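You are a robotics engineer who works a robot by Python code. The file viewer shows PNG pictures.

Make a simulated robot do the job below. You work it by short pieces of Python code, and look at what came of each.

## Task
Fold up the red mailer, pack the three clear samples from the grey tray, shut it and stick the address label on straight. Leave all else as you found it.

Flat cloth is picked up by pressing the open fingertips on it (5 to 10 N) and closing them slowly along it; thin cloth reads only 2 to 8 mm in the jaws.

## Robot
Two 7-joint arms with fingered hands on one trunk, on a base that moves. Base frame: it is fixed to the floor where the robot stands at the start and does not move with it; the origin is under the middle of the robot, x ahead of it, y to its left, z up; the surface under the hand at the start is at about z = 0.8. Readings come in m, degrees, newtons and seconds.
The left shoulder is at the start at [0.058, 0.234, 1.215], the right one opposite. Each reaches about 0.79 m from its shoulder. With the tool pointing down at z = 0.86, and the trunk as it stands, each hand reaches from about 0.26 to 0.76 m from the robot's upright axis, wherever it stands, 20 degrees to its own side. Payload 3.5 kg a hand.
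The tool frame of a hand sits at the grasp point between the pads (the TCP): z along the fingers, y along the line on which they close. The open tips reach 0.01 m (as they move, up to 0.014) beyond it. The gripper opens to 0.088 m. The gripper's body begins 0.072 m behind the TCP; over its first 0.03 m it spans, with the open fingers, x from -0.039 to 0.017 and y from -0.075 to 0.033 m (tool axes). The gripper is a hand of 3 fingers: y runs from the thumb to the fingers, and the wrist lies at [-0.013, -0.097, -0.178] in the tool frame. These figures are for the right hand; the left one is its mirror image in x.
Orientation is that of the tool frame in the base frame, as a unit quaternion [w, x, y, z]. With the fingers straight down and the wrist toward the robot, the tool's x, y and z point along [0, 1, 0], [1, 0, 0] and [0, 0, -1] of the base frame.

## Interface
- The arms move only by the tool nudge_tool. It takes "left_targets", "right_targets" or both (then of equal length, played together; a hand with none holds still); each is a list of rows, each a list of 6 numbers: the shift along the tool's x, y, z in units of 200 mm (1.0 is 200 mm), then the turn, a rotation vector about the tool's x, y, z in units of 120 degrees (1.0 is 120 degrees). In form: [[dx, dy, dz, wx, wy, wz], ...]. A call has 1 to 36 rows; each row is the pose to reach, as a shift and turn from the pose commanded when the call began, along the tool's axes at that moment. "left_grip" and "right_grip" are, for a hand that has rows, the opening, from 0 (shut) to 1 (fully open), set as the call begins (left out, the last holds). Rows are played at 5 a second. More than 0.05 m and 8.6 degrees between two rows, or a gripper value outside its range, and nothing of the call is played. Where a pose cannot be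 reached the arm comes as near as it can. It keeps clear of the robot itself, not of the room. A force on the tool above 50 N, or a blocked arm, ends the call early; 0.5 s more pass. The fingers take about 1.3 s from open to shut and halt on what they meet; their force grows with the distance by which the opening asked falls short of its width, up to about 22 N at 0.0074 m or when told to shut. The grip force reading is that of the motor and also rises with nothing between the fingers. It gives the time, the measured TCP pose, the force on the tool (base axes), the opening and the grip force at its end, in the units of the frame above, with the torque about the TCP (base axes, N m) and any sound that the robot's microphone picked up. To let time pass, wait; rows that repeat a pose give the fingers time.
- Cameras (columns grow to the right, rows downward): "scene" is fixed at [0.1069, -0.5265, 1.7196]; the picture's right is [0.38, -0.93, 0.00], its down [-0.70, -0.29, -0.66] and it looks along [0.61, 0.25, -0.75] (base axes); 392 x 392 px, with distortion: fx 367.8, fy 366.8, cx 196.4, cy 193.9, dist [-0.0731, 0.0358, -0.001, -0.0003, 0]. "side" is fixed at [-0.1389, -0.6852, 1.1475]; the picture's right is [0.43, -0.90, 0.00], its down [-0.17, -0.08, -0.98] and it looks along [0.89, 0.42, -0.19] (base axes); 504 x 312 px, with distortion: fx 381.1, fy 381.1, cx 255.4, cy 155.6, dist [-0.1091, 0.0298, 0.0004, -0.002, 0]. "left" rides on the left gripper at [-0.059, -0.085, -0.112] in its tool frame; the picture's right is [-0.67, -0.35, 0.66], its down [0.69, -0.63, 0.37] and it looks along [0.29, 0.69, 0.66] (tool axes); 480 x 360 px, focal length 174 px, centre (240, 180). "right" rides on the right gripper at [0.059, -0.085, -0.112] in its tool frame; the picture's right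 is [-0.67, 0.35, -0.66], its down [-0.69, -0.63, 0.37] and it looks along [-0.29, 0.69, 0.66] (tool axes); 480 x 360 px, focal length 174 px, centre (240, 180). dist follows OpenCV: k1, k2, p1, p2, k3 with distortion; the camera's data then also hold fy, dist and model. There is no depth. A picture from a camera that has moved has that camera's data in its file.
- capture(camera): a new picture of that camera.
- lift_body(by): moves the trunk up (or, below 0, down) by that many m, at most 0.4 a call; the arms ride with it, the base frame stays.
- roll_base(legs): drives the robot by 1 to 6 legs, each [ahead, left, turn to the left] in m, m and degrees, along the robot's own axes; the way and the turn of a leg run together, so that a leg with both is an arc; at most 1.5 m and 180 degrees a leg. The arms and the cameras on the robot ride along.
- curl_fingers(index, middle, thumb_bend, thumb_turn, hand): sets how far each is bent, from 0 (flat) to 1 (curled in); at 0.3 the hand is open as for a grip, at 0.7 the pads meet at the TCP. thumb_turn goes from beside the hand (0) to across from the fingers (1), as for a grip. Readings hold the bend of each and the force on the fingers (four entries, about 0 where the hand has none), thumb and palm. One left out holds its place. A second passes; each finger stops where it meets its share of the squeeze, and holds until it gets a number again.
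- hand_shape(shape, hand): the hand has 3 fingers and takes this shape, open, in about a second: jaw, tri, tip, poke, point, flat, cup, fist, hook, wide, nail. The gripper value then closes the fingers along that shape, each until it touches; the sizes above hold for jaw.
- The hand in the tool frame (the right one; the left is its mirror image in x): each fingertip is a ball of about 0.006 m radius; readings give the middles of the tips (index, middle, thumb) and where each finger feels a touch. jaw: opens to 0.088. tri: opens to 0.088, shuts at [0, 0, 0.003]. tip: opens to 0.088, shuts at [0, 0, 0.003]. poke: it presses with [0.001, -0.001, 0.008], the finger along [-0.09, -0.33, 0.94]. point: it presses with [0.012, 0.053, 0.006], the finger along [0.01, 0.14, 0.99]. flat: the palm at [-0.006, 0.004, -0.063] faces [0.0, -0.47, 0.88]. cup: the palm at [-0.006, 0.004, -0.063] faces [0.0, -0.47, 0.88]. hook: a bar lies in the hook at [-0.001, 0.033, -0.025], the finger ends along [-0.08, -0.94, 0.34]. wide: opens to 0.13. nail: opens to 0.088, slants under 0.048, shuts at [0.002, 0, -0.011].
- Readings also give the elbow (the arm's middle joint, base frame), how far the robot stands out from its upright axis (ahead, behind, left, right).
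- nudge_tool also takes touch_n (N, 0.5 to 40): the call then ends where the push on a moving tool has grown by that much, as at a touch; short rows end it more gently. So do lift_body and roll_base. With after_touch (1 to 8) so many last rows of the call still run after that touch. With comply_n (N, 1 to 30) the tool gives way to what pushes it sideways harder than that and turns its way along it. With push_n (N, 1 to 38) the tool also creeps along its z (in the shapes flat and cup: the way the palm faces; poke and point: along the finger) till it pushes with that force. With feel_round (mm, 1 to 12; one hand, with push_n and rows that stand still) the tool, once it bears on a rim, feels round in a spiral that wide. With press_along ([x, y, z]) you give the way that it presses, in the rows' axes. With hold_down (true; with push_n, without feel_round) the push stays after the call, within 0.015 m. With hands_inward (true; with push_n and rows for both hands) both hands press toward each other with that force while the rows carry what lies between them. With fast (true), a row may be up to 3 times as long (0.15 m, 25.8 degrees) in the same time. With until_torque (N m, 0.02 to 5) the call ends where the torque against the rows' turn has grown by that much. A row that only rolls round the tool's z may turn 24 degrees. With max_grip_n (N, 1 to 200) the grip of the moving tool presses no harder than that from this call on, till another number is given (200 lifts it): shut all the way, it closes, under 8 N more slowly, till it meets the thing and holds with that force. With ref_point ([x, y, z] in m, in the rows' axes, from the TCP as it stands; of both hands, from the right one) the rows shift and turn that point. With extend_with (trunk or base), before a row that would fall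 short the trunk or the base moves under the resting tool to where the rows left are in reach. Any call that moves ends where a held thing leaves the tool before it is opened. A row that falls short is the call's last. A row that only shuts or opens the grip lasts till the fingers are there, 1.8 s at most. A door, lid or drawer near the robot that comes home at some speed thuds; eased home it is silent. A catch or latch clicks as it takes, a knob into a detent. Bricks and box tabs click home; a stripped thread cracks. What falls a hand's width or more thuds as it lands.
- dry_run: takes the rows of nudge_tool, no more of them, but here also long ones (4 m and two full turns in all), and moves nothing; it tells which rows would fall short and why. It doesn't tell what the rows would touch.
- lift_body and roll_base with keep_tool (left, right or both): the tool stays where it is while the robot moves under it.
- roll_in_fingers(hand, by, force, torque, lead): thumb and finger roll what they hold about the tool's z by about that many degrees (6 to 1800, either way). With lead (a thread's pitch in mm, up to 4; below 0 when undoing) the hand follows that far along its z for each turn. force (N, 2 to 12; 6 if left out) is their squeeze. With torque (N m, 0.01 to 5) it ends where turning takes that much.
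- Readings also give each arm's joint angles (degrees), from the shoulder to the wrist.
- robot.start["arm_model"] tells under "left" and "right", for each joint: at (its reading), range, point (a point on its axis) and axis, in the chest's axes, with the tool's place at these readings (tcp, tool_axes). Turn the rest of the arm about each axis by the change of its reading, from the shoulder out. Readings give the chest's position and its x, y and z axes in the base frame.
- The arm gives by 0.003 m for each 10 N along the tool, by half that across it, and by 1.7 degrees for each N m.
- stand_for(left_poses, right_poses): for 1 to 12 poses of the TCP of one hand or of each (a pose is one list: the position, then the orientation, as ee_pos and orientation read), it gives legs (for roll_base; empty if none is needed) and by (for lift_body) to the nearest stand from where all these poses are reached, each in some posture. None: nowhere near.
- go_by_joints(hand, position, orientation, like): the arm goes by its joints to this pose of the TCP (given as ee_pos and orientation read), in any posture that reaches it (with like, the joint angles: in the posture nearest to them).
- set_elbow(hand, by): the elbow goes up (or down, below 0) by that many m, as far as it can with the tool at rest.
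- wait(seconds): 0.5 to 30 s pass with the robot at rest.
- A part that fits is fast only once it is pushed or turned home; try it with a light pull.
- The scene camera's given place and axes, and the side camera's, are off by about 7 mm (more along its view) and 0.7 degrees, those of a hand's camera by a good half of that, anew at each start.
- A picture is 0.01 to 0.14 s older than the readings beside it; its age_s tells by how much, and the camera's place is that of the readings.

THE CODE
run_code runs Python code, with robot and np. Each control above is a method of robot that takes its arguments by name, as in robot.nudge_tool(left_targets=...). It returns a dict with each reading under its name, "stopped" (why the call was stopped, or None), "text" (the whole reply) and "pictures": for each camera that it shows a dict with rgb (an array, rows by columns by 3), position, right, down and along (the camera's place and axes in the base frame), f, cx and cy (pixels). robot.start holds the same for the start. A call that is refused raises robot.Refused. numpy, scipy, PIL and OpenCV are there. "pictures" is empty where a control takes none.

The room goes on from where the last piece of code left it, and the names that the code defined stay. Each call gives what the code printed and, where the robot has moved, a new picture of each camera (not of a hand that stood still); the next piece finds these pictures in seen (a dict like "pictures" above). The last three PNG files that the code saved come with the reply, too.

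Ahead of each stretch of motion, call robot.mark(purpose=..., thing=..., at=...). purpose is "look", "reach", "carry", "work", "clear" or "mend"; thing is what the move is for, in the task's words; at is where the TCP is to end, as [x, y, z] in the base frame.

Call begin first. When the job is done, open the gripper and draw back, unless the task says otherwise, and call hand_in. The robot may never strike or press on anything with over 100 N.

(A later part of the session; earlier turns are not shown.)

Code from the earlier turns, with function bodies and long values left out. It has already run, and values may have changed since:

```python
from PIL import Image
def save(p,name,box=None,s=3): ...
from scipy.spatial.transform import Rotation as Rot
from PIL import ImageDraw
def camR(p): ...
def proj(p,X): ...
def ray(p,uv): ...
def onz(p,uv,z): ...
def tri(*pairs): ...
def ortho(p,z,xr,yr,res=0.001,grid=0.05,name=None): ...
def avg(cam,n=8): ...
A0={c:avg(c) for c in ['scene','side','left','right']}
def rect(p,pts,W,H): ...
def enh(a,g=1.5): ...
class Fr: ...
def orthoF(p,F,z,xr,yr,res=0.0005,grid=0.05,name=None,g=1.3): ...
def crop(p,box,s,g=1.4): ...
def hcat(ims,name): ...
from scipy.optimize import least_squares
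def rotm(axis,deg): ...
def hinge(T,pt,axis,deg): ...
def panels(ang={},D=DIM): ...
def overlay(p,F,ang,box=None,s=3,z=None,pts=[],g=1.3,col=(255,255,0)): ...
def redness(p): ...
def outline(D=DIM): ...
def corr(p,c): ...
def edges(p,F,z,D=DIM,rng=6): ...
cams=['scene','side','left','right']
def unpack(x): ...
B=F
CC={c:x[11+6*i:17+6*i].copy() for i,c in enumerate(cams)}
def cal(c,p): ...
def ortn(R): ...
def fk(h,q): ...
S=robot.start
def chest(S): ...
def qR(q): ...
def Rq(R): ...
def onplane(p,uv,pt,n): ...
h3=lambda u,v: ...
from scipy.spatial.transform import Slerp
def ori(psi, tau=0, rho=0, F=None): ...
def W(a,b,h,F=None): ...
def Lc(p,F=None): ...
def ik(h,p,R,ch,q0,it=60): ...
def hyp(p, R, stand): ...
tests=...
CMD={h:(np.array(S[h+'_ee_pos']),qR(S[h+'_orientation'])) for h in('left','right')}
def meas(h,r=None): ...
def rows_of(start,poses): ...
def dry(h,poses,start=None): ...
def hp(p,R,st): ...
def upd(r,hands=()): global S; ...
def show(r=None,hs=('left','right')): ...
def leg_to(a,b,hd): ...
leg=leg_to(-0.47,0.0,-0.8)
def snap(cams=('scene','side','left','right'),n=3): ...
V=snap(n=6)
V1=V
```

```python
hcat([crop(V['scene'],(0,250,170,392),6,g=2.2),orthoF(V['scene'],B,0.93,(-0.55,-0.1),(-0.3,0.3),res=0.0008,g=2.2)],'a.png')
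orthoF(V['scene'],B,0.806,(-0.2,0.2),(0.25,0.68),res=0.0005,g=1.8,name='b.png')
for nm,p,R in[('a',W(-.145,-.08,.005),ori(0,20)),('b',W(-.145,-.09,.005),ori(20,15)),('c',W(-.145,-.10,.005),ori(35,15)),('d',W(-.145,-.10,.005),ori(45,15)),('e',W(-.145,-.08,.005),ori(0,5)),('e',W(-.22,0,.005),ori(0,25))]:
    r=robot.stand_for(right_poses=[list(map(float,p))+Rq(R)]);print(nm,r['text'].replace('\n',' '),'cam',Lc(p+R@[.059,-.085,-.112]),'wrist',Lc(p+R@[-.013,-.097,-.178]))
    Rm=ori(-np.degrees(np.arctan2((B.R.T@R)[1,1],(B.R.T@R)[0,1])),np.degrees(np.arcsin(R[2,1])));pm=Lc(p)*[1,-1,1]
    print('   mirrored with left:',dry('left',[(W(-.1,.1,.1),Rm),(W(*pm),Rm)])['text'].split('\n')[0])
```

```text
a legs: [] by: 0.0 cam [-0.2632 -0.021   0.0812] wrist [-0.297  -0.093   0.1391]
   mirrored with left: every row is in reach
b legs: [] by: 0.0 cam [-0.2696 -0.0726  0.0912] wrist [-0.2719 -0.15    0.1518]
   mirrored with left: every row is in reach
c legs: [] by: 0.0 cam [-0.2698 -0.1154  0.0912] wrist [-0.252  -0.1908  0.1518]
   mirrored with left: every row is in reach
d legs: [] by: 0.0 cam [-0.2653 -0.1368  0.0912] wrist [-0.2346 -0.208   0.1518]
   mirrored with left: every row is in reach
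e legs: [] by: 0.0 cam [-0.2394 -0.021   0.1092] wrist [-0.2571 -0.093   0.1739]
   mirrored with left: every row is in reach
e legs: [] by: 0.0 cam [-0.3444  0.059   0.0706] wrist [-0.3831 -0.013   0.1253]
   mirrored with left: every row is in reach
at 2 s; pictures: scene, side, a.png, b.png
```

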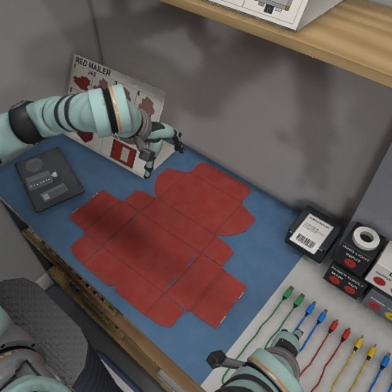

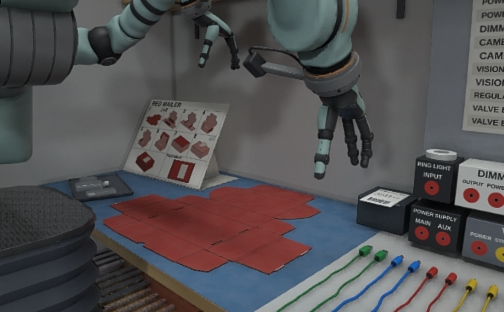

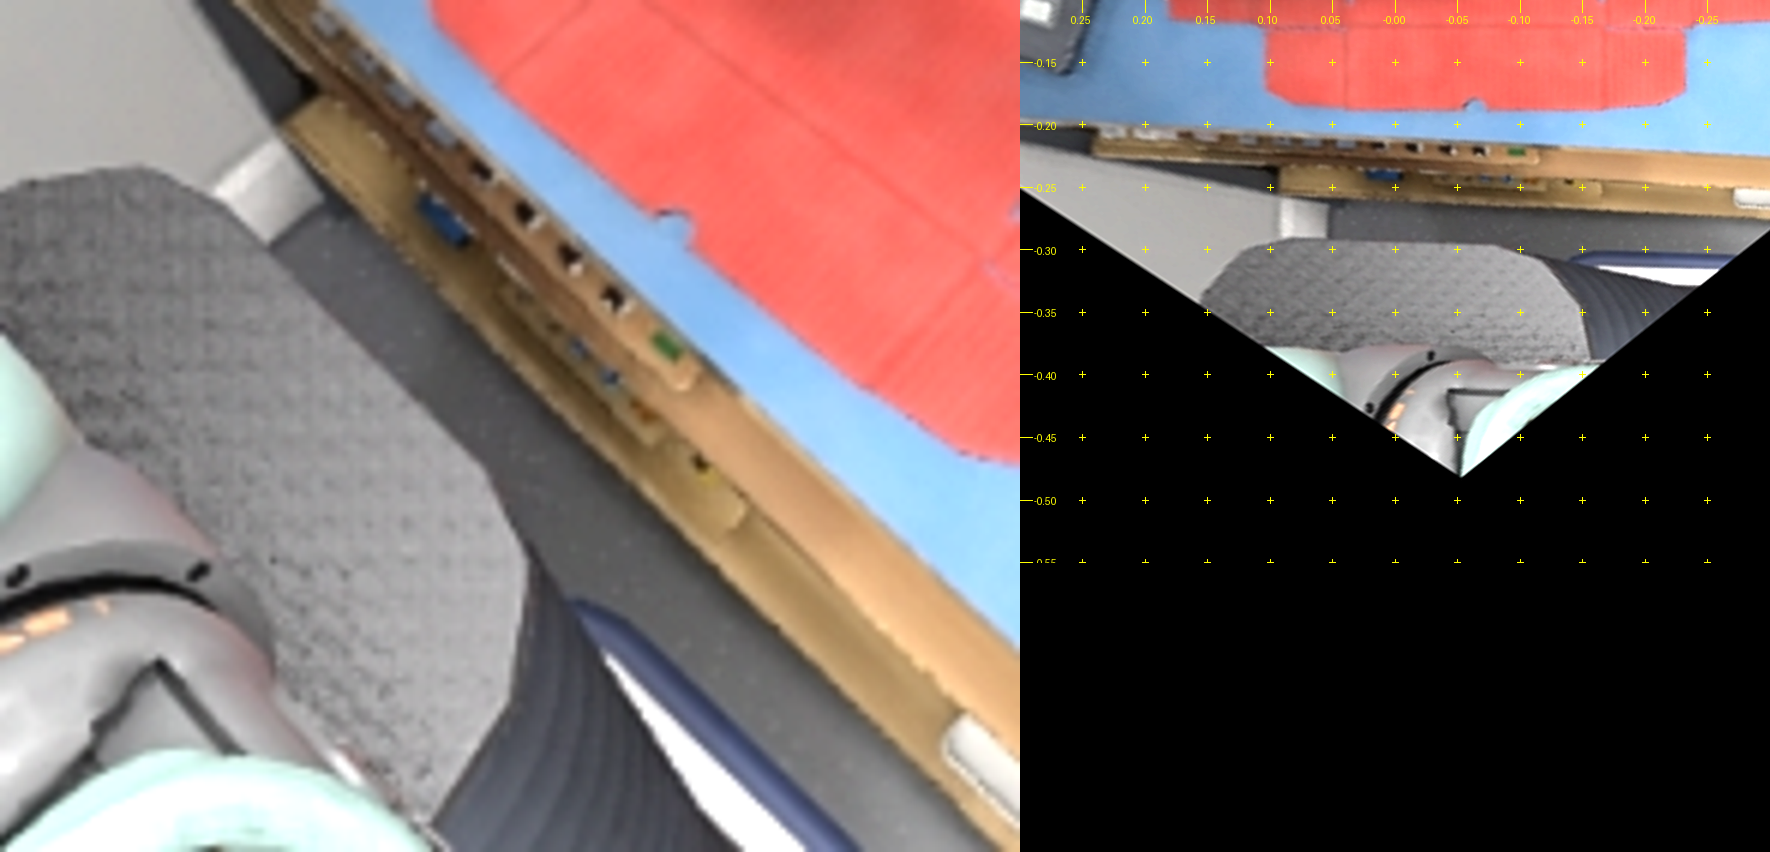

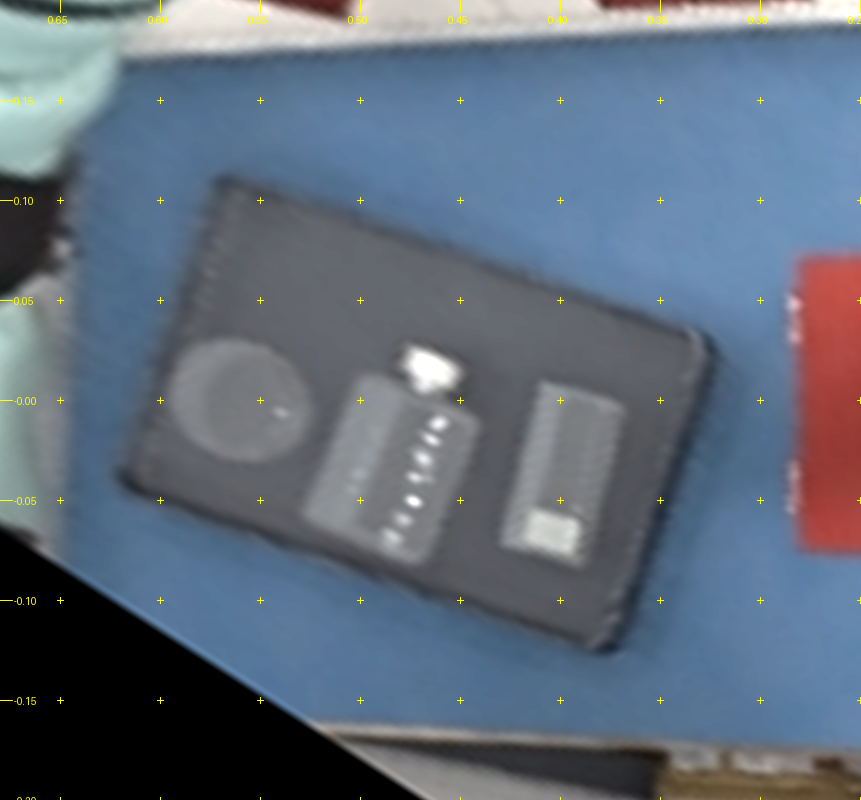

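```python
def ang(R1,R2): return np.degrees(np.linalg.norm(Rot.from_matrix(R1.T@R2).as_rotvec()))
def dense(start,wps,step=0.035,dstep=7.5,rnd=0.0):
    pts=[start]+list(wps);P_=[];s=[0.]
    for (p,R),(p2,R2) in zip(pts[:-1],pts[1:]): s.append(s[-1]+max(np.linalg.norm(p2-p)/step,ang(R,R2)/dstep,1e-4))
    s=np.array(s);Pp=np.array([p for p,_ in pts]);sl=Slerp(s,Rot.from_matrix([R for _,R in pts]))
    def f(u):
        t=u*s[-1];w=min(rnd,t,s[-1]-t);tt=np.clip(t+np.linspace(-w,w,9),0,s[-1])
        return np.array([np.interp(tt,s,Pp[:,k]).mean() for k in range(3)]),sl(tt).mean().as_matrix()
    return f,s[-1]
def ease(n):
    if n<=2: return np.arange(1,n+1)/n
    w=np.ones(n);w[0]=0.6;w[-1]=0.45
    return np.cumsum(w)/w.sum()
def plan(paths,step=0.035,dstep=7.5,rnd=1.2,nmin=1):
    fs={h:dense(CMD[h],w,step,dstep,rnd) for h,w in paths.items()}
    L=max(v[1] for v in fs.values());n=int(np.ceil(L));n=max(n+(1 if n>1 else 0),nmin)
    return {h:[f(min(u,1.)) for u in ease(n)] for h,(f,_) in fs.items()}
def play(poses,check=True,**kw):
    args={h+'_targets':rows_of(CMD[h],ps) for h,ps in poses.items()}
    if check:
        t=robot.dry_run(**args)['text']
        if 'short' in t: print('DRY:',t);raise RuntimeError('would fall short')
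    r=robot.nudge_tool(**args,**kw);upd(r)
    for h,ps in poses.items():
        if r['stopped'] or 'push_n' in kw or 'comply_n' in kw: CMD[h]=meas(h,r)
        else: CMD[h]=ps[-1]
    return r
def move(step=0.035,dstep=7.5,rnd=1.2,nmin=1,**kw):
    paths={h:kw.pop(h) for h in('left','right') if h in kw}
    return play(plan(paths,step,dstep,rnd,nmin),**kw)
def mark(purpose,thing,p): robot.mark(purpose=purpose,thing=thing,at=[round(float(v),4) for v in p])
def tips(h,r=None):
    r=S if r is None else r;p,R=meas(h,r);return np.array(r[h+'_fingertips'])@R.T+p
mark('reach','red mailer',W(0,.06,.011))
move(left=[(W(0,.06,.06),ori(-58)),(W(0,.06,.016),ori(-60))],left_grip=0.5);show();print(S['left_fingertips'],Lc(tips('left')))
```

```text
t 5.5 stopped None
  >> left joints allow a turn about the tool's z of: [230.0, -90.0]
  left [-0.0008  0.0639  0.0163] cmd [-0.     0.06   0.016] F [ 0.4 -0.2  0.2] op 0.0436 ff [0.0, 0.0, 0.0, 0.0, 0.1, 0.0] q [36, 32, -40, 95, 71, -71, 7]
  right [-0.1344 -0.4466  0.2379] cmd [-0.1357 -0.4468  0.2375] F [-0.3  0.4  0.5] op 0.0878 ff [0.1, 0.0, 0.1, 0.0, 0.0, 0.0] q [6, 146, -39, 130, 50, 1, 81]
[[-0.005, 0.0281, 0.0028], [0.0081, 0.0275, 0.0028], [0.0001, -0.0295, 0.0024]] [[ 0.0089  0.0371  0.0135]
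 [ 0.02    0.0441  0.0135]
 [-0.0154  0.0896  0.0139]]
at 6 s; pictures: scene, left, side
```

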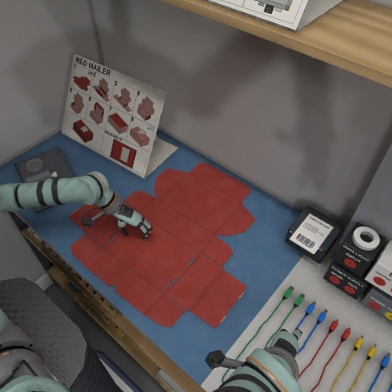

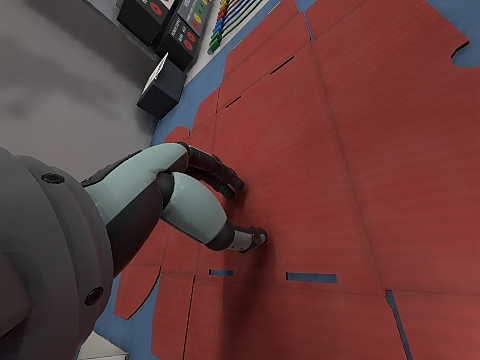

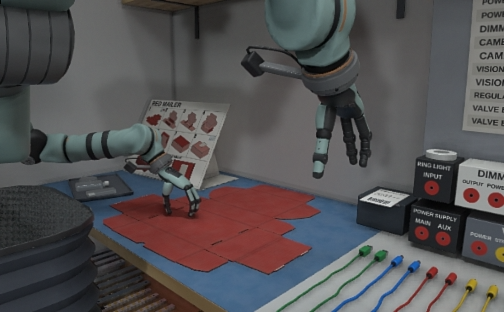

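```python
CMD['left']=meas('left')
mark('work','red mailer',W(0,.064,.009))
upd(robot.nudge_tool(left_targets=[[0,0,0.004/0.2,0,0,0]]*5,push_n=7,hold_down=True),('left',));show(hs=('left',));print(Lc(tips('left')))
pR,RR=W(-.15,-.11,.09),ori(25,10)
q,e=ik('right',pR,RR,chest(S),[5,40,-40,120,10,-60,50]);print(q.round(0),e,[Lc(chest(S)[1]@x+chest(S)[0]) for x in fk('right',q)[2][[3,5]]])
```

```text
t 6.7 stopped None
  >> left_mean force: [0.51, 0.42, 8.36]
  >> left_still pressing with: 7
  >> left_touch: [-, [0.0077, 0.0263, 0.01], [-0.0036, -0.0317, 0.0098]]
  >> right_mean force: [-0.03, -0.02, -0.29]
  >> left joints allow a turn about the tool's z of: [230.0, -90.0]
  left [-0.0013  0.0646  0.0147] cmd [-0.0013  0.0646  0.0147] F [ 0.4 -0.2  8.6] op 0.0436 ff [0.0, 2.3, 0.0, 0.0, 5.5, 0.1] q [36, 32, -40, 95, 71, -70, 6]
[[ 0.0085  0.0378  0.012 ]
 [ 0.0195  0.0449  0.0119]
 [-0.0163  0.0895  0.0117]]
[  7.  35. -38. 142.  34. -91.  58.] 0.00014507250394530416 [array([-0.41  , -0.3943,  0.1402]), array([-0.2592, -0.1749,  0.2484])]
at 7 s; pictures: scene, left, side
```

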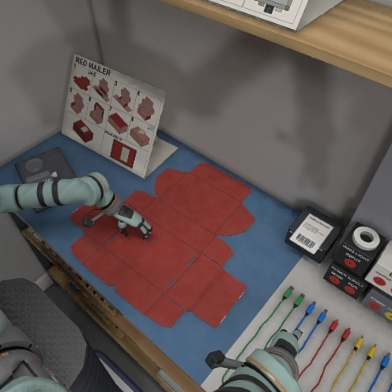

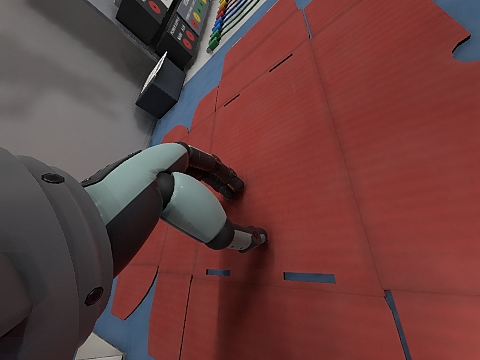

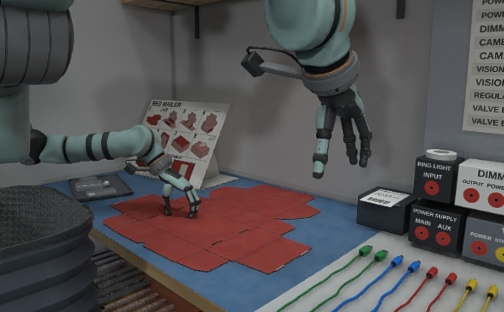

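```python
RAW=[('scene',avg('scene',6)),('side',avg('side',6)),('left',A0['left']),('right',A0['right']),('left',avg('left',6))]
def uncal(c,p):
    # undo cal()
    cc=CC[c];R=Rot.from_rotvec(cc[3:6]).as_matrix();M=R.T@camR(p);q=dict(p);q['right'],q['down'],q['along']=M;q['position']=np.array(p['position'])-M.T@cc[:3];return q
RAW+=[('left',uncal('left',V1['left'])),('right',uncal('right',V1['right']))]
pl=RAW[4][1]
print('cam in tool',meas('left')[1].T@(pl['position']-meas('left')[0]))
I=overlay(cal('left',pl),B,{},box=(150,100,420,330),s=5,z=0.8007,pts=list(tips('left')));I.save('a.png')
I=overlay(cal('left',pl),B,{},box=(150,100,420,330),s=5,z=0.8045,pts=list(tips('left')));I.save('b.png')
hcat([overlay(cal('side',RAW[1][1]),None,{},box=(150,180,210,230),s=12,pts=list(tips('left'))),overlay(cal('side',RAW[1][1]),None,{},box=(305,140,385,190),s=12,pts=list(tips('right')))],'c.png')
```

```text
cam in tool [-0.05831487 -0.08425176 -0.11121627]
at 7 s; pictures: a.png, b.png, c.png
```

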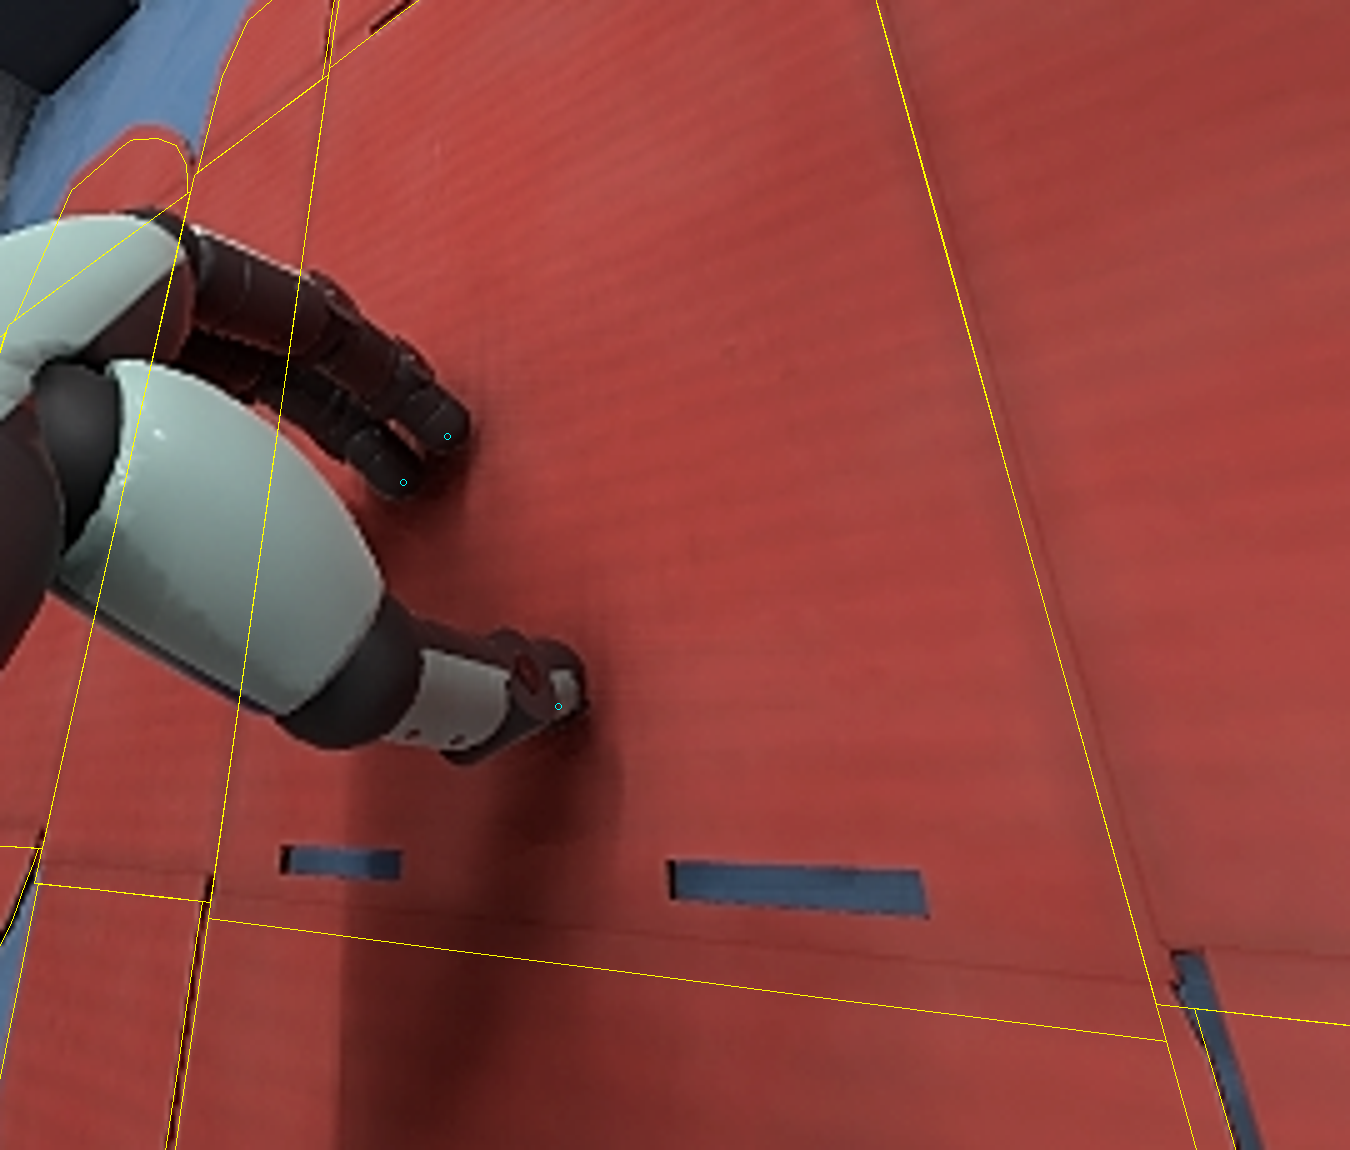

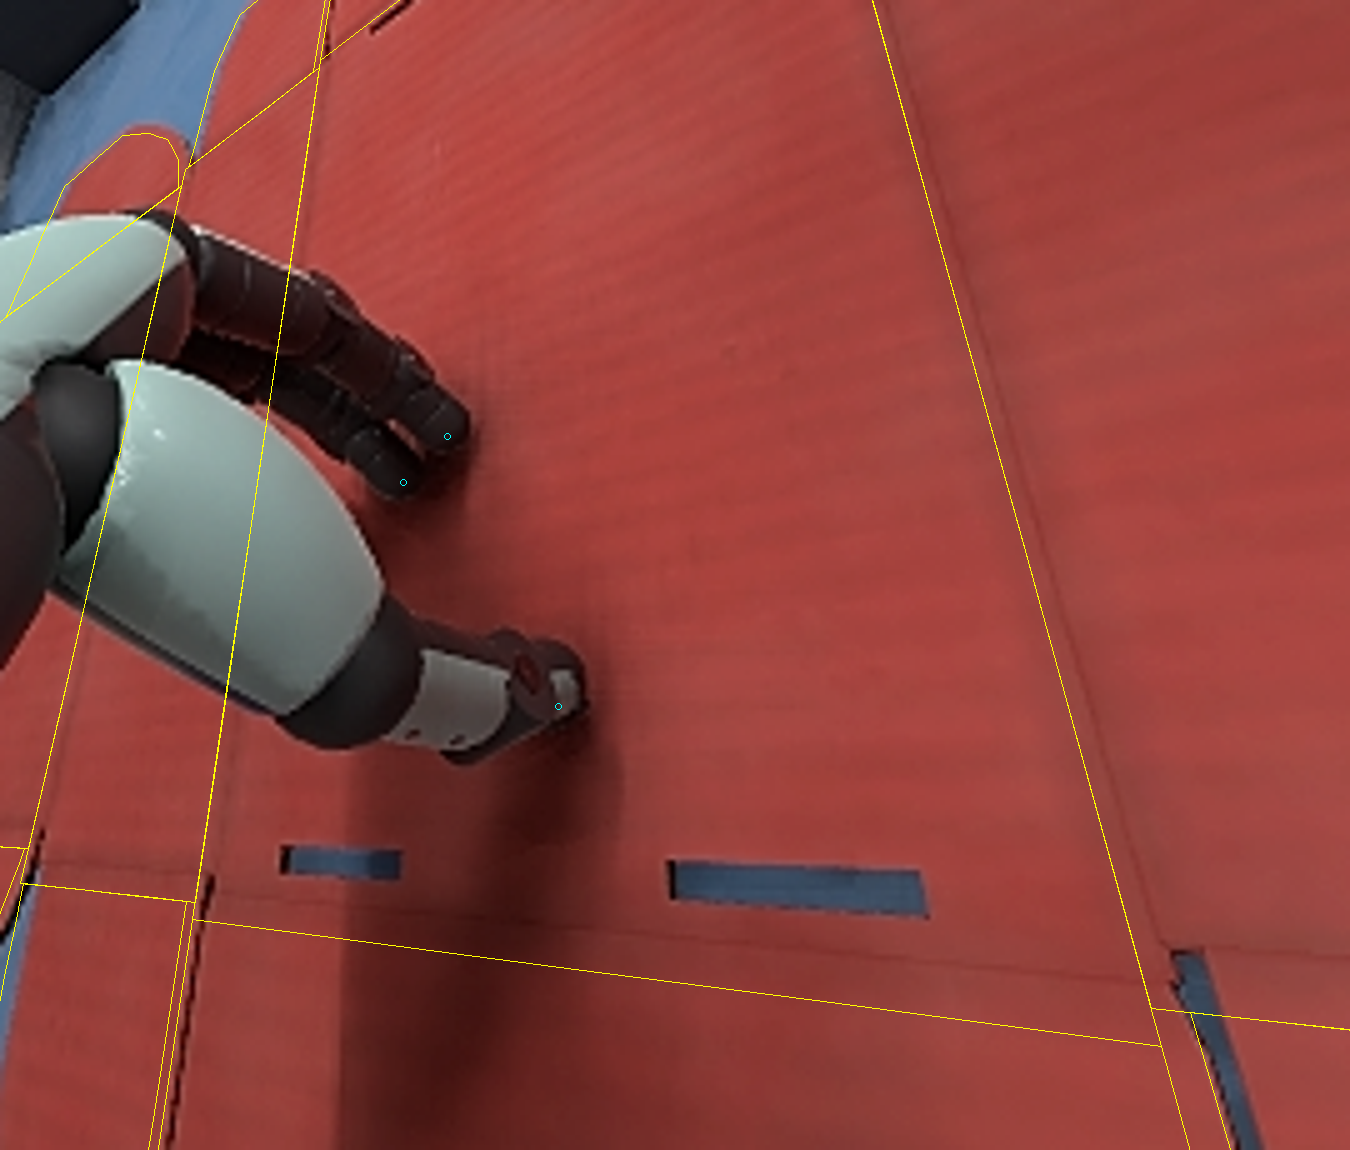

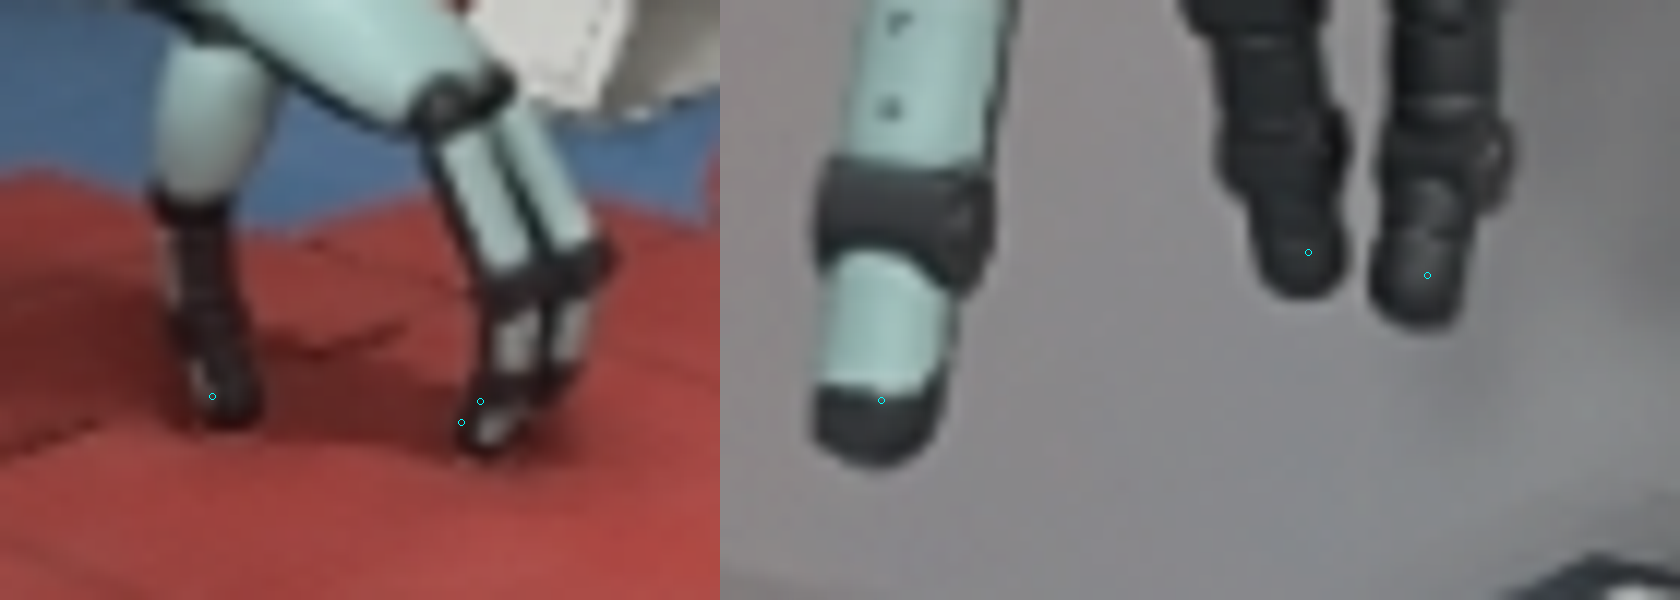

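```python
def tile(items,name,half=14,s=14,g=2.2,rad=0.0068,cols=4):
    ims=[]
    for p,Xs in items:
        Xs=np.atleast_2d(Xs);c=proj(p,Xs).mean(0).round().astype(int);box=(c[0]-half,c[1]-half,c[0]+half,c[1]+half)
        I=crop(p,box,s,g);d=ImageDraw.Draw(I)
        for X in Xs:
            u,v=(proj(p,X)+.5-np.array(box[:2]))*s;r=rad*p['f']/((X-p['position'])@camR(p)[2])*s
            d.ellipse([u-r,v-r,u+r,v+r],outline=(255,255,0))
        ims.append(I)
    w=2*half*s;rows=(len(ims)+cols-1)//cols;I=Image.new('RGB',(w*cols,w*rows))
    for i,im in enumerate(ims): I.paste(im,(w*(i%cols),w*(i//cols)))
    I.save(name)
S0=robot.start
tl0,tr0,tl,tr=tips('left',S0),tips('right',S0),tips('left'),tips('right')
TIE=[('left',A0['left'],tl0[:2]),('left',A0['left'],tl0[2:]),('left',pl,tl[:2]),('left',pl,tl[2:]),
('right',A0['right'],tr0[:2]),('right',A0['right'],tr0[2:]),('side',A0['side'],tl0[2:]),('side',A0['side'],tr0[2:]),
('side',A0['side'],tr0[:2]),('side',RAW[1][1],tl[2:]),('side',RAW[1][1],tl[:2]),('side',RAW[1][1],tr[2:]),
('scene',A0['scene'],tl0[2:]),('scene',A0['scene'],tl0[:2]),('scene',RAW[0][1],tl[2:]),('scene',RAW[0][1],tl[:2])]
tile([(cal(c,p),X) for c,p,X in TIE],'a.png')
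```

```text
at 7 s; pictures: a.png
```

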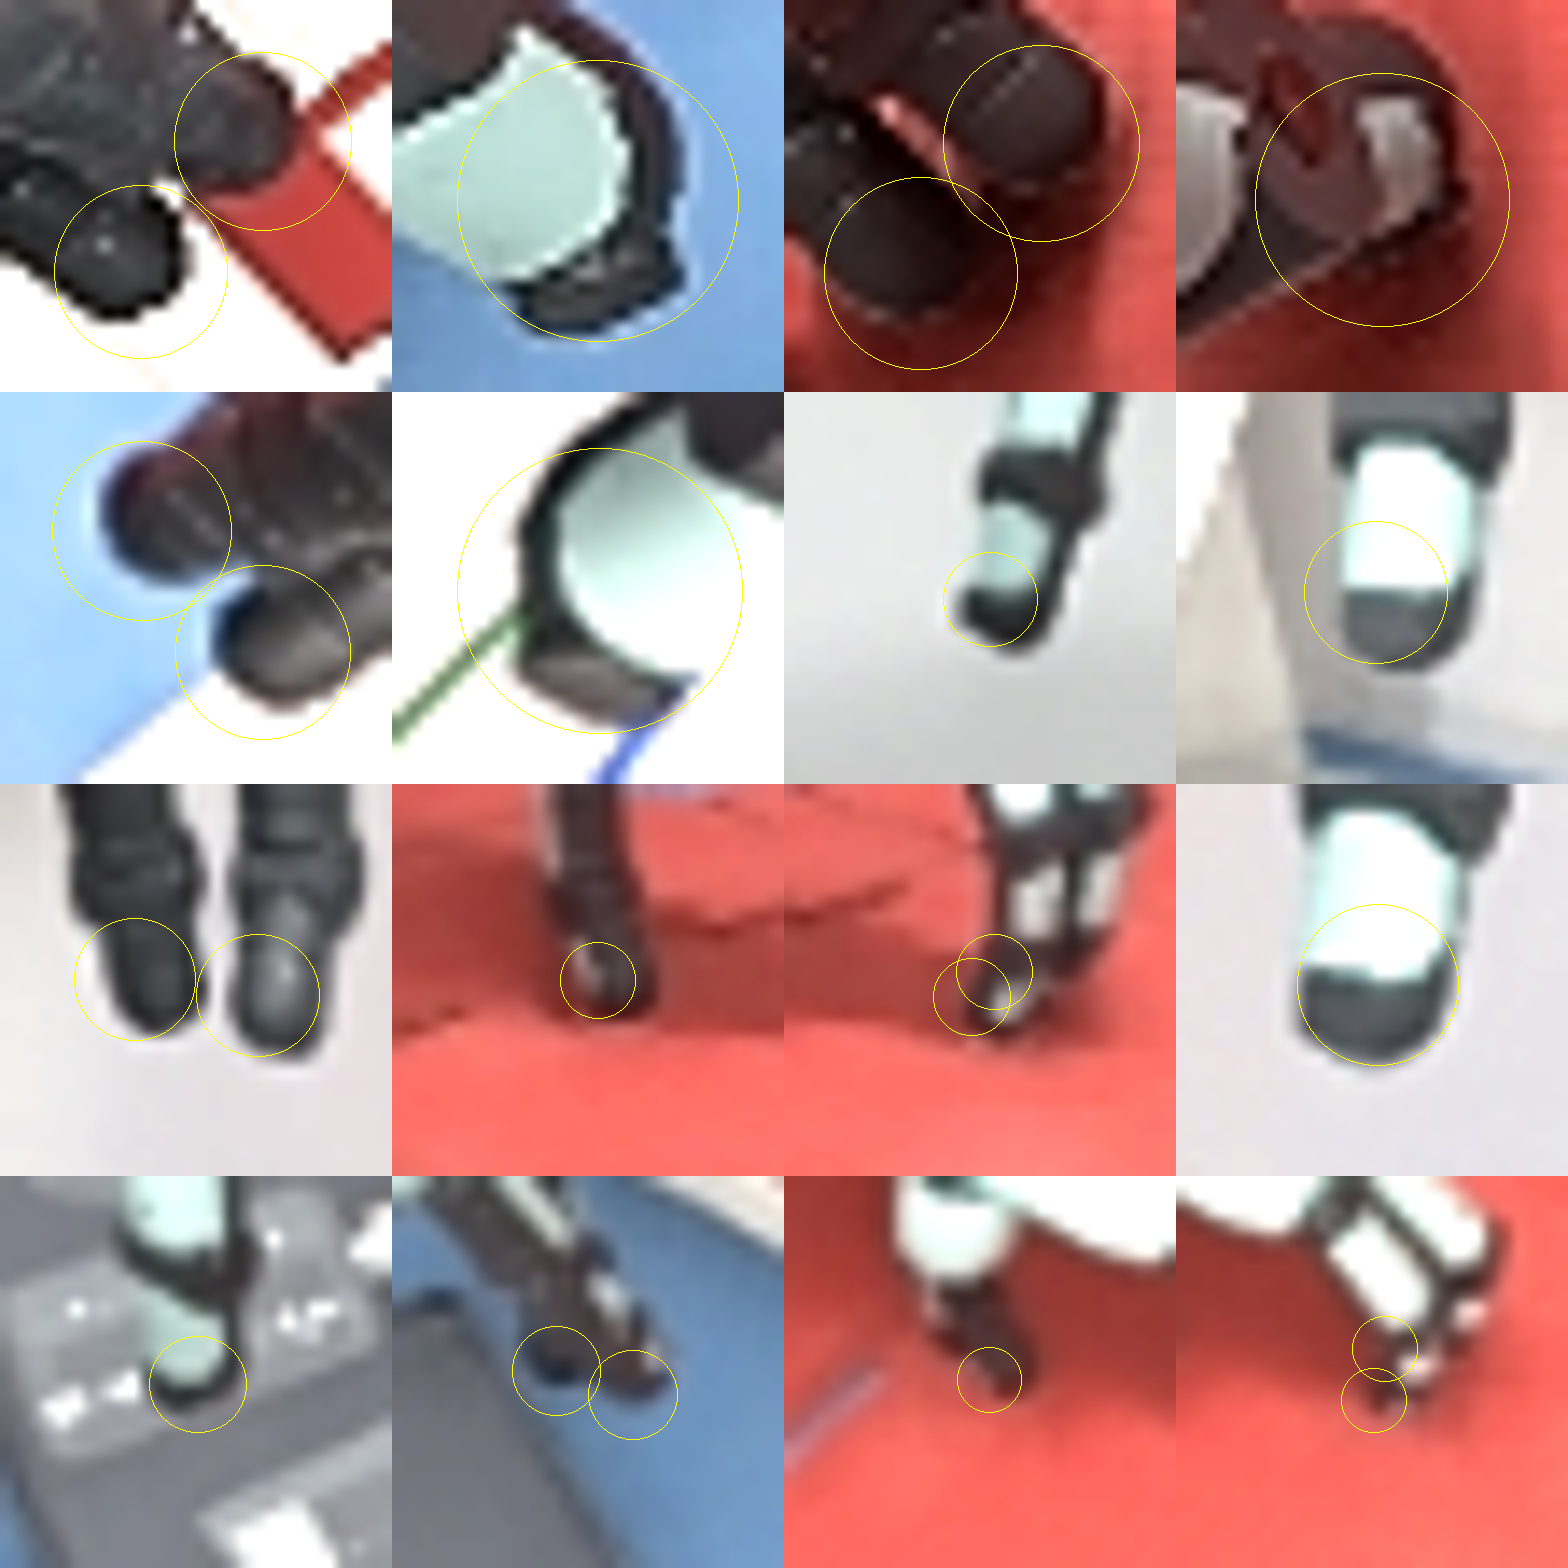

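```python
# tie offsets (actual - projected) in px, per TIE tile
offs={0:(-2.0,-1.4),2:(-.85,-1.9),4:(1.65,-1.0),6:(1.2,.6),7:(2,.5),8:(1.7,0),9:(1.5,.3),10:(2.2,.5),11:(0,0),12:(-.3,-.6),13:(0,-.8),14:(.8,-.8),15:(1,-.5)}
views=[('scene',A0['scene'],None),('side',A0['side'],None),('scene',RAW[0][1],None),('left',A0['left'],0),('right',A0['right'],1),('left',RAW[5][1],2),('right',RAW[6][1],3),('left',pl,4)]
ties=[]
for i,o in offs.items():
    c,p,X=TIE[i];ties.append((c,p,X.mean(0),proj(cal(c,p),X.mean(0))+o))
c5=lambda u,v:np.array([u,v])/5+[150,100]-np.array(.5)
close=[((-.0795,.1235),c5(1172,987)),((.0795,.1235),c5(213,893)),((.0795,-.1235),c5(332,58)),((.1575,.1205),c5(42,860))]
x=np.r_[B.o[:2],B.deg,0.803,np.concatenate([CC[c] for c in cams]),np.zeros(30),0.]
def unp(x):
    Cc={c:x[4+6*i:10+6*i] for i,c in enumerate(cams)}
    return Fr(*x[:3]),x[3],Cc,[corr(p,Cc[c]+(0 if k is None else x[28+6*k:34+6*k])) for c,p,k in views]
for it in range(3):
    F,z,Cc,Vs=unp(x);E=[edges(v,F,z,rng=5) for v in Vs]
    def res(x):
        F,z,Cc,Vs=unp(x);X,N=outline();Wp=F.w(X+N*0.0005+[0,0,z]);r=[]
        for v,e in zip(Vs,E):
            u=proj(v,Wp);r+=[(u[i]-s)@n/1.0 for i,s,n in e]
        for ab,uv in close: r+=list((proj(Vs[-1],F.w([*ab,z]))-uv)/0.7)
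        for c,p,X,uv in ties:
            q=corr(p,Cc[c]);d=np.linalg.norm(X-q['position']);sg=np.hypot(0.4,0.0015*p['f']/d)
            r+=list((proj(q,X+[0,0,x[-1]])-uv)/sg)
        pr=[[(z-0.8045)/0.0012,(x[-1]-0.001)/0.001]]
        for i,c in enumerate(cams):
            k=1 if i<2 else .55; pr+=[Cc[c][:3]/(0.005*k),Cc[c][3:]/(np.radians(.5)*k)]
        for k in range(5): pr+=[x[28+6*k:31+6*k]/0.0012,x[31+6*k:34+6*k]/np.radians(.15)]
        return np.r_[r,np.concatenate(pr)]
    s=least_squares(res,x,x_scale=0.001,loss='soft_l1');x=s.x
print(x[:4].round(4),x[-1]);print(x[4:28].reshape(4,6).round(4));print(x[28:58].reshape(5,6).round(4))
F,z,Cc,Vs=unp(x);print('shift',B.l(F.o),F.deg-B.deg)
B=F;CC={c:v.copy() for c,v in Cc.items()};ZTOP=z;ZT=round(z-0.002,4);print(ZT)
overlay(cal('left',pl),B,{},box=(150,100,420,330),s=4,z=z,pts=list(tips('left'))).save('a.png')
```

```text
[  0.5882  -0.1889 -15.6169   0.8032] 0.0013889373264580121
[[ 0.0014 -0.0009  0.0006  0.0068 -0.0014  0.0024]
 [-0.0002 -0.0015  0.0015  0.0072 -0.0077  0.0042]
 [ 0.0007  0.0019 -0.0039  0.0014 -0.0005 -0.003 ]
 [-0.0002  0.0014 -0.0053  0.0002 -0.0018  0.0008]]
[[-0.0003 -0.0001 -0.0007 -0.0009  0.0003  0.0009]
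 [ 0.      0.0007 -0.0006  0.0002  0.      0.0011]
 [-0.0006  0.      0.0004 -0.0006  0.0018 -0.0002]
 [ 0.0003 -0.0002  0.     -0.     -0.0009 -0.0009]
 [-0.      0.0006 -0.0003  0.0031 -0.0012 -0.0016]]
shift [-0.00294411 -0.00088027  0.        ] 0.01573156291137856
0.8012
at 7 s; pictures: a.png
```

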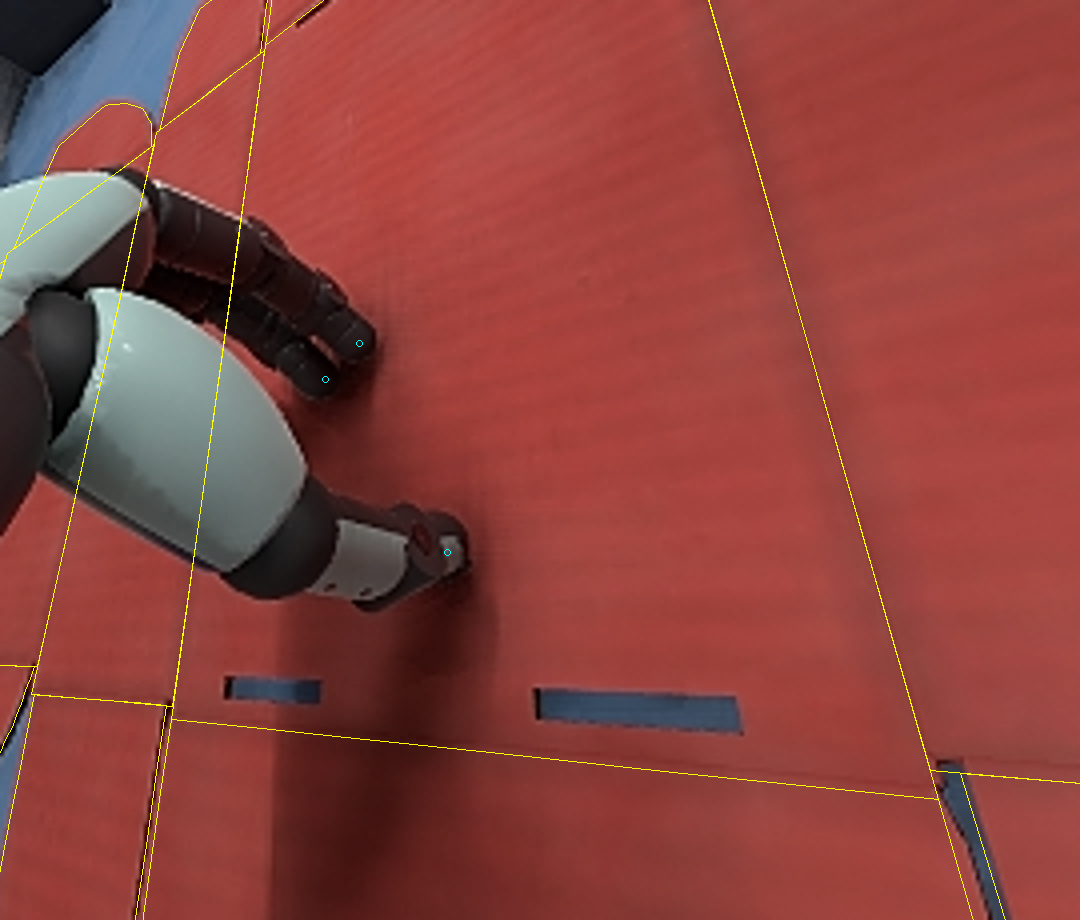

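```python
def wfk(h,q):
    cp,cR=chest(S);p,R,pts,_=fk(h,q);return cR@p+cp,cR@R,pts@cR.T+cp
pR,RR=W(-.145,-.11,.055),ori(25,10)
for seed in([5,40,-40,120,10,-60,50],[0,60,-45,130,20,-40,50]):
    q,e=ik('right',pR,RR,chest(S),seed);print(q.round(0),e)
    for u in np.linspace(0,1,8):
        qq=np.array(S['right_joint angles'])*(1-u)+q*u;p,R,pts=wfk('right',qq);print('  ',Lc(p).round(3),'wrist',Lc(pts[5]).round(3),'elbow',Lc(pts[3]).round(3),'cam',Lc(p+R@[.059,-.085,-.112]).round(3))
```

```text
[  5.  36. -40. 137.  27. -82.  55.] 9.329165826885018e-06
   [-0.134 -0.442  0.24 ] wrist [-0.231 -0.453  0.418] elbow [-0.417 -0.422  0.635] cam [-0.218 -0.381  0.352]
   [-0.146 -0.426  0.175] wrist [-0.234 -0.447  0.357] elbow [-0.417 -0.48   0.576] cam [-0.23  -0.374  0.291]
   [-0.154 -0.393  0.118] wrist [-0.237 -0.424  0.3  ] elbow [-0.417 -0.519  0.504] cam [-0.24  -0.35   0.236]
   [-0.158 -0.346  0.073] wrist [-0.241 -0.387  0.254] elbow [-0.417 -0.538  0.423] cam [-0.25  -0.313  0.19 ]
   [-0.158 -0.289  0.043] wrist [-0.244 -0.339  0.22 ] elbow [-0.418 -0.534  0.341] cam [-0.257 -0.265  0.157]
   [-0.155 -0.228  0.03 ] wrist [-0.248 -0.284  0.202] elbow [-0.418 -0.508  0.262] cam [-0.261 -0.211  0.139]
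   [-0.151 -0.166  0.035] wrist [-0.251 -0.228  0.2  ] elbow [-0.419 -0.461  0.194] cam [-0.263 -0.154  0.137]
   [-0.145 -0.11   0.055] wrist [-0.254 -0.175  0.213] elbow [-0.42  -0.398  0.141] cam [-0.263 -0.1    0.15 ]
[  9.  41. -45. 138.  27. -81.  62.] 9.337044335274927e-06
   [-0.134 -0.442  0.24 ] wrist [-0.231 -0.453  0.418] elbow [-0.417 -0.422  0.635] cam [-0.218 -0.381  0.352]
   [-0.146 -0.429  0.178] wrist [-0.235 -0.448  0.36 ] elbow [-0.418 -0.477  0.579] cam [-0.229 -0.375  0.294]
   [-0.153 -0.399  0.123] wrist [-0.238 -0.427  0.305] elbow [-0.418 -0.516  0.511] cam [-0.239 -0.353  0.24 ]
   [-0.157 -0.354  0.078] wrist [-0.24  -0.391  0.259] elbow [-0.415 -0.536  0.434] cam [-0.247 -0.317  0.195]
   [-0.157 -0.299  0.046] wrist [-0.242 -0.344  0.225] elbow [-0.412 -0.536  0.356] cam [-0.253 -0.27   0.161]
   [-0.154 -0.236  0.032] wrist [-0.245 -0.289  0.205] elbow [-0.407 -0.515  0.28 ] cam [-0.258 -0.215  0.142]
   [-0.15  -0.171  0.035] wrist [-0.249 -0.231  0.201] elbow [-0.402 -0.474  0.212] cam [-0.261 -0.157  0.138]
   [-0.145 -0.11   0.055] wrist [-0.254 -0.175  0.213] elbow [-0.397 -0.418  0.157] cam [-0.263 -0.1    0.15 ]
at 7 s; pictures: none, as the robot has not moved
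```

```python
pR,RR=W(-.143,-.11,.065),ori(25,10)
q,e=ik('right',pR,RR,chest(S),[7,41,-45,135,27,-80,60])
mark('reach','red mailer',W(-.15,-.10,.008))
upd(robot.hand_shape(shape='nail',hand='right'));print(S['right_fingertips'],S['right_opening'],S['right_bend'])
upd(robot.go_by_joints(hand='right',position=list(map(float,pR)),orientation=Rq(RR),like=list(map(float,q))),('right',));show()
print(S['right_fingertips'],ang(meas('right')[1],RR))
```

```text
[[0.0002, 0.0496, 0.0023], [-0.0074, -0.0031, -0.0381], [0.0, -0.0505, 0.0007]] 0.0882 [0.3, 0.92, 0.33, 0.97]
t 11.4 stopped None
  >> left_still pressing with: 7
  >> left_touch: [-, [0.0082, 0.027, 0.0097], [-0.0036, -0.0319, 0.0101]]
  left [0.0018 0.0655 0.0137] cmd [0.0017 0.0655 0.0135] F [ 0.7 -0.3  5.7] op 0.0438 ff [0.0, 4.8, 0.0, 0.0, 1.4, 0.0] q [36, 32, -40, 95, 71, -70, 6]
  right [-0.1433 -0.1109  0.065 ] cmd [-0.1433 -0.1109  0.065 ] F [-0.1  0.1 -0.3] op 0.0882 ff [0.0, 0.1, 0.1, 0.0, 0.0, 0.0] q [8, 38, -42, 139, 29, -84, 60]
[[0.0002, 0.0496, 0.0023], [-0.0083, -0.0023, -0.0395], [0.0, -0.0505, 0.0007]] 0.11301319327606327
at 11 s; pictures: scene, right, side
```

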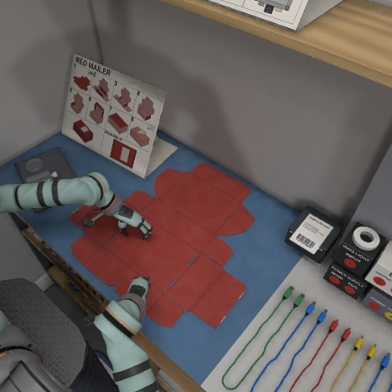

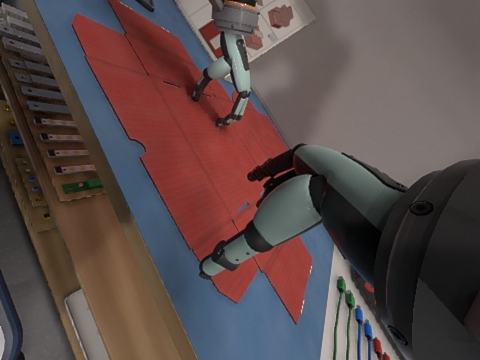

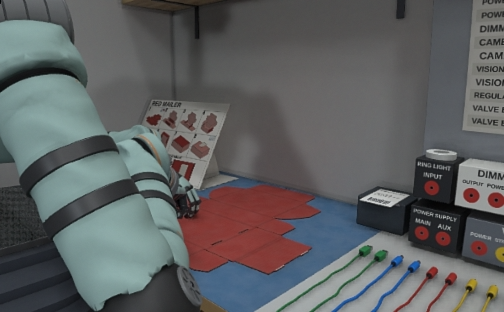

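```python
RR=ori(25,12)
move(right=[(W(-.149,-.088,.024),RR)],right_grip=0.42,step=0.015);show();print(S['right_fingertips'],S['right_bend'],Lc(tips('right')))
V=snap(('left','right','scene'))
def around(p,X,half=40,s=10,g=1.8,pts=None,F=None,angs={}):
    c=proj(p,X).round().astype(int);return overlay(p,F,angs,box=(c[0]-half,c[1]-half,c[0]+half,c[1]+half),s=s,g=g,pts=[X] if pts is None else pts)
T=tips('right')
hcat([around(V['left'],T[2]*.5+T[0]*.5,45,10,pts=list(T),g=2.3),around(V['right'],T[2]*.5+T[0]*.5,60,7.5,pts=list(T),F=B)],'a.png')
```

```text
t 12.9 stopped None
  >> left_still pressing with: 7
  >> left_touch: [-, [0.0079, 0.0281, 0.0094], [-0.0036, -0.0322, 0.0103]]
  >> right joints allow a turn about the tool's z of: [50.0, -350.0]
  left [0.0018 0.0655 0.0135] cmd [0.0017 0.0655 0.0135] F [-0.4  0.7  7. ] op 0.0444 ff [0.1, 2.7, 0.0, 0.1, 3.4, 0.0] q [36, 32, -41, 95, 71, -70, 6]
  right [-0.1505 -0.0884  0.0232] cmd [-0.149 -0.088  0.024] F [-0.7  0.1 -0.1] op 0.0369 ff [0.0, 0.1, 0.1, 0.0, 0.1, 0.0] q [5, 35, -48, 132, 16, -75, 58]
[[0.0011, 0.0219, -0.0109], [-0.0078, -0.0031, -0.0404], [-0.0001, -0.0271, -0.0105]] [0.65, 0.93, 0.38, 1.0] [[-0.1335 -0.0793  0.0384]
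 [-0.1574 -0.1003  0.0621]
 [-0.1764 -0.1007  0.0279]]
at 13 s; pictures: scene, right, side, a.png
```

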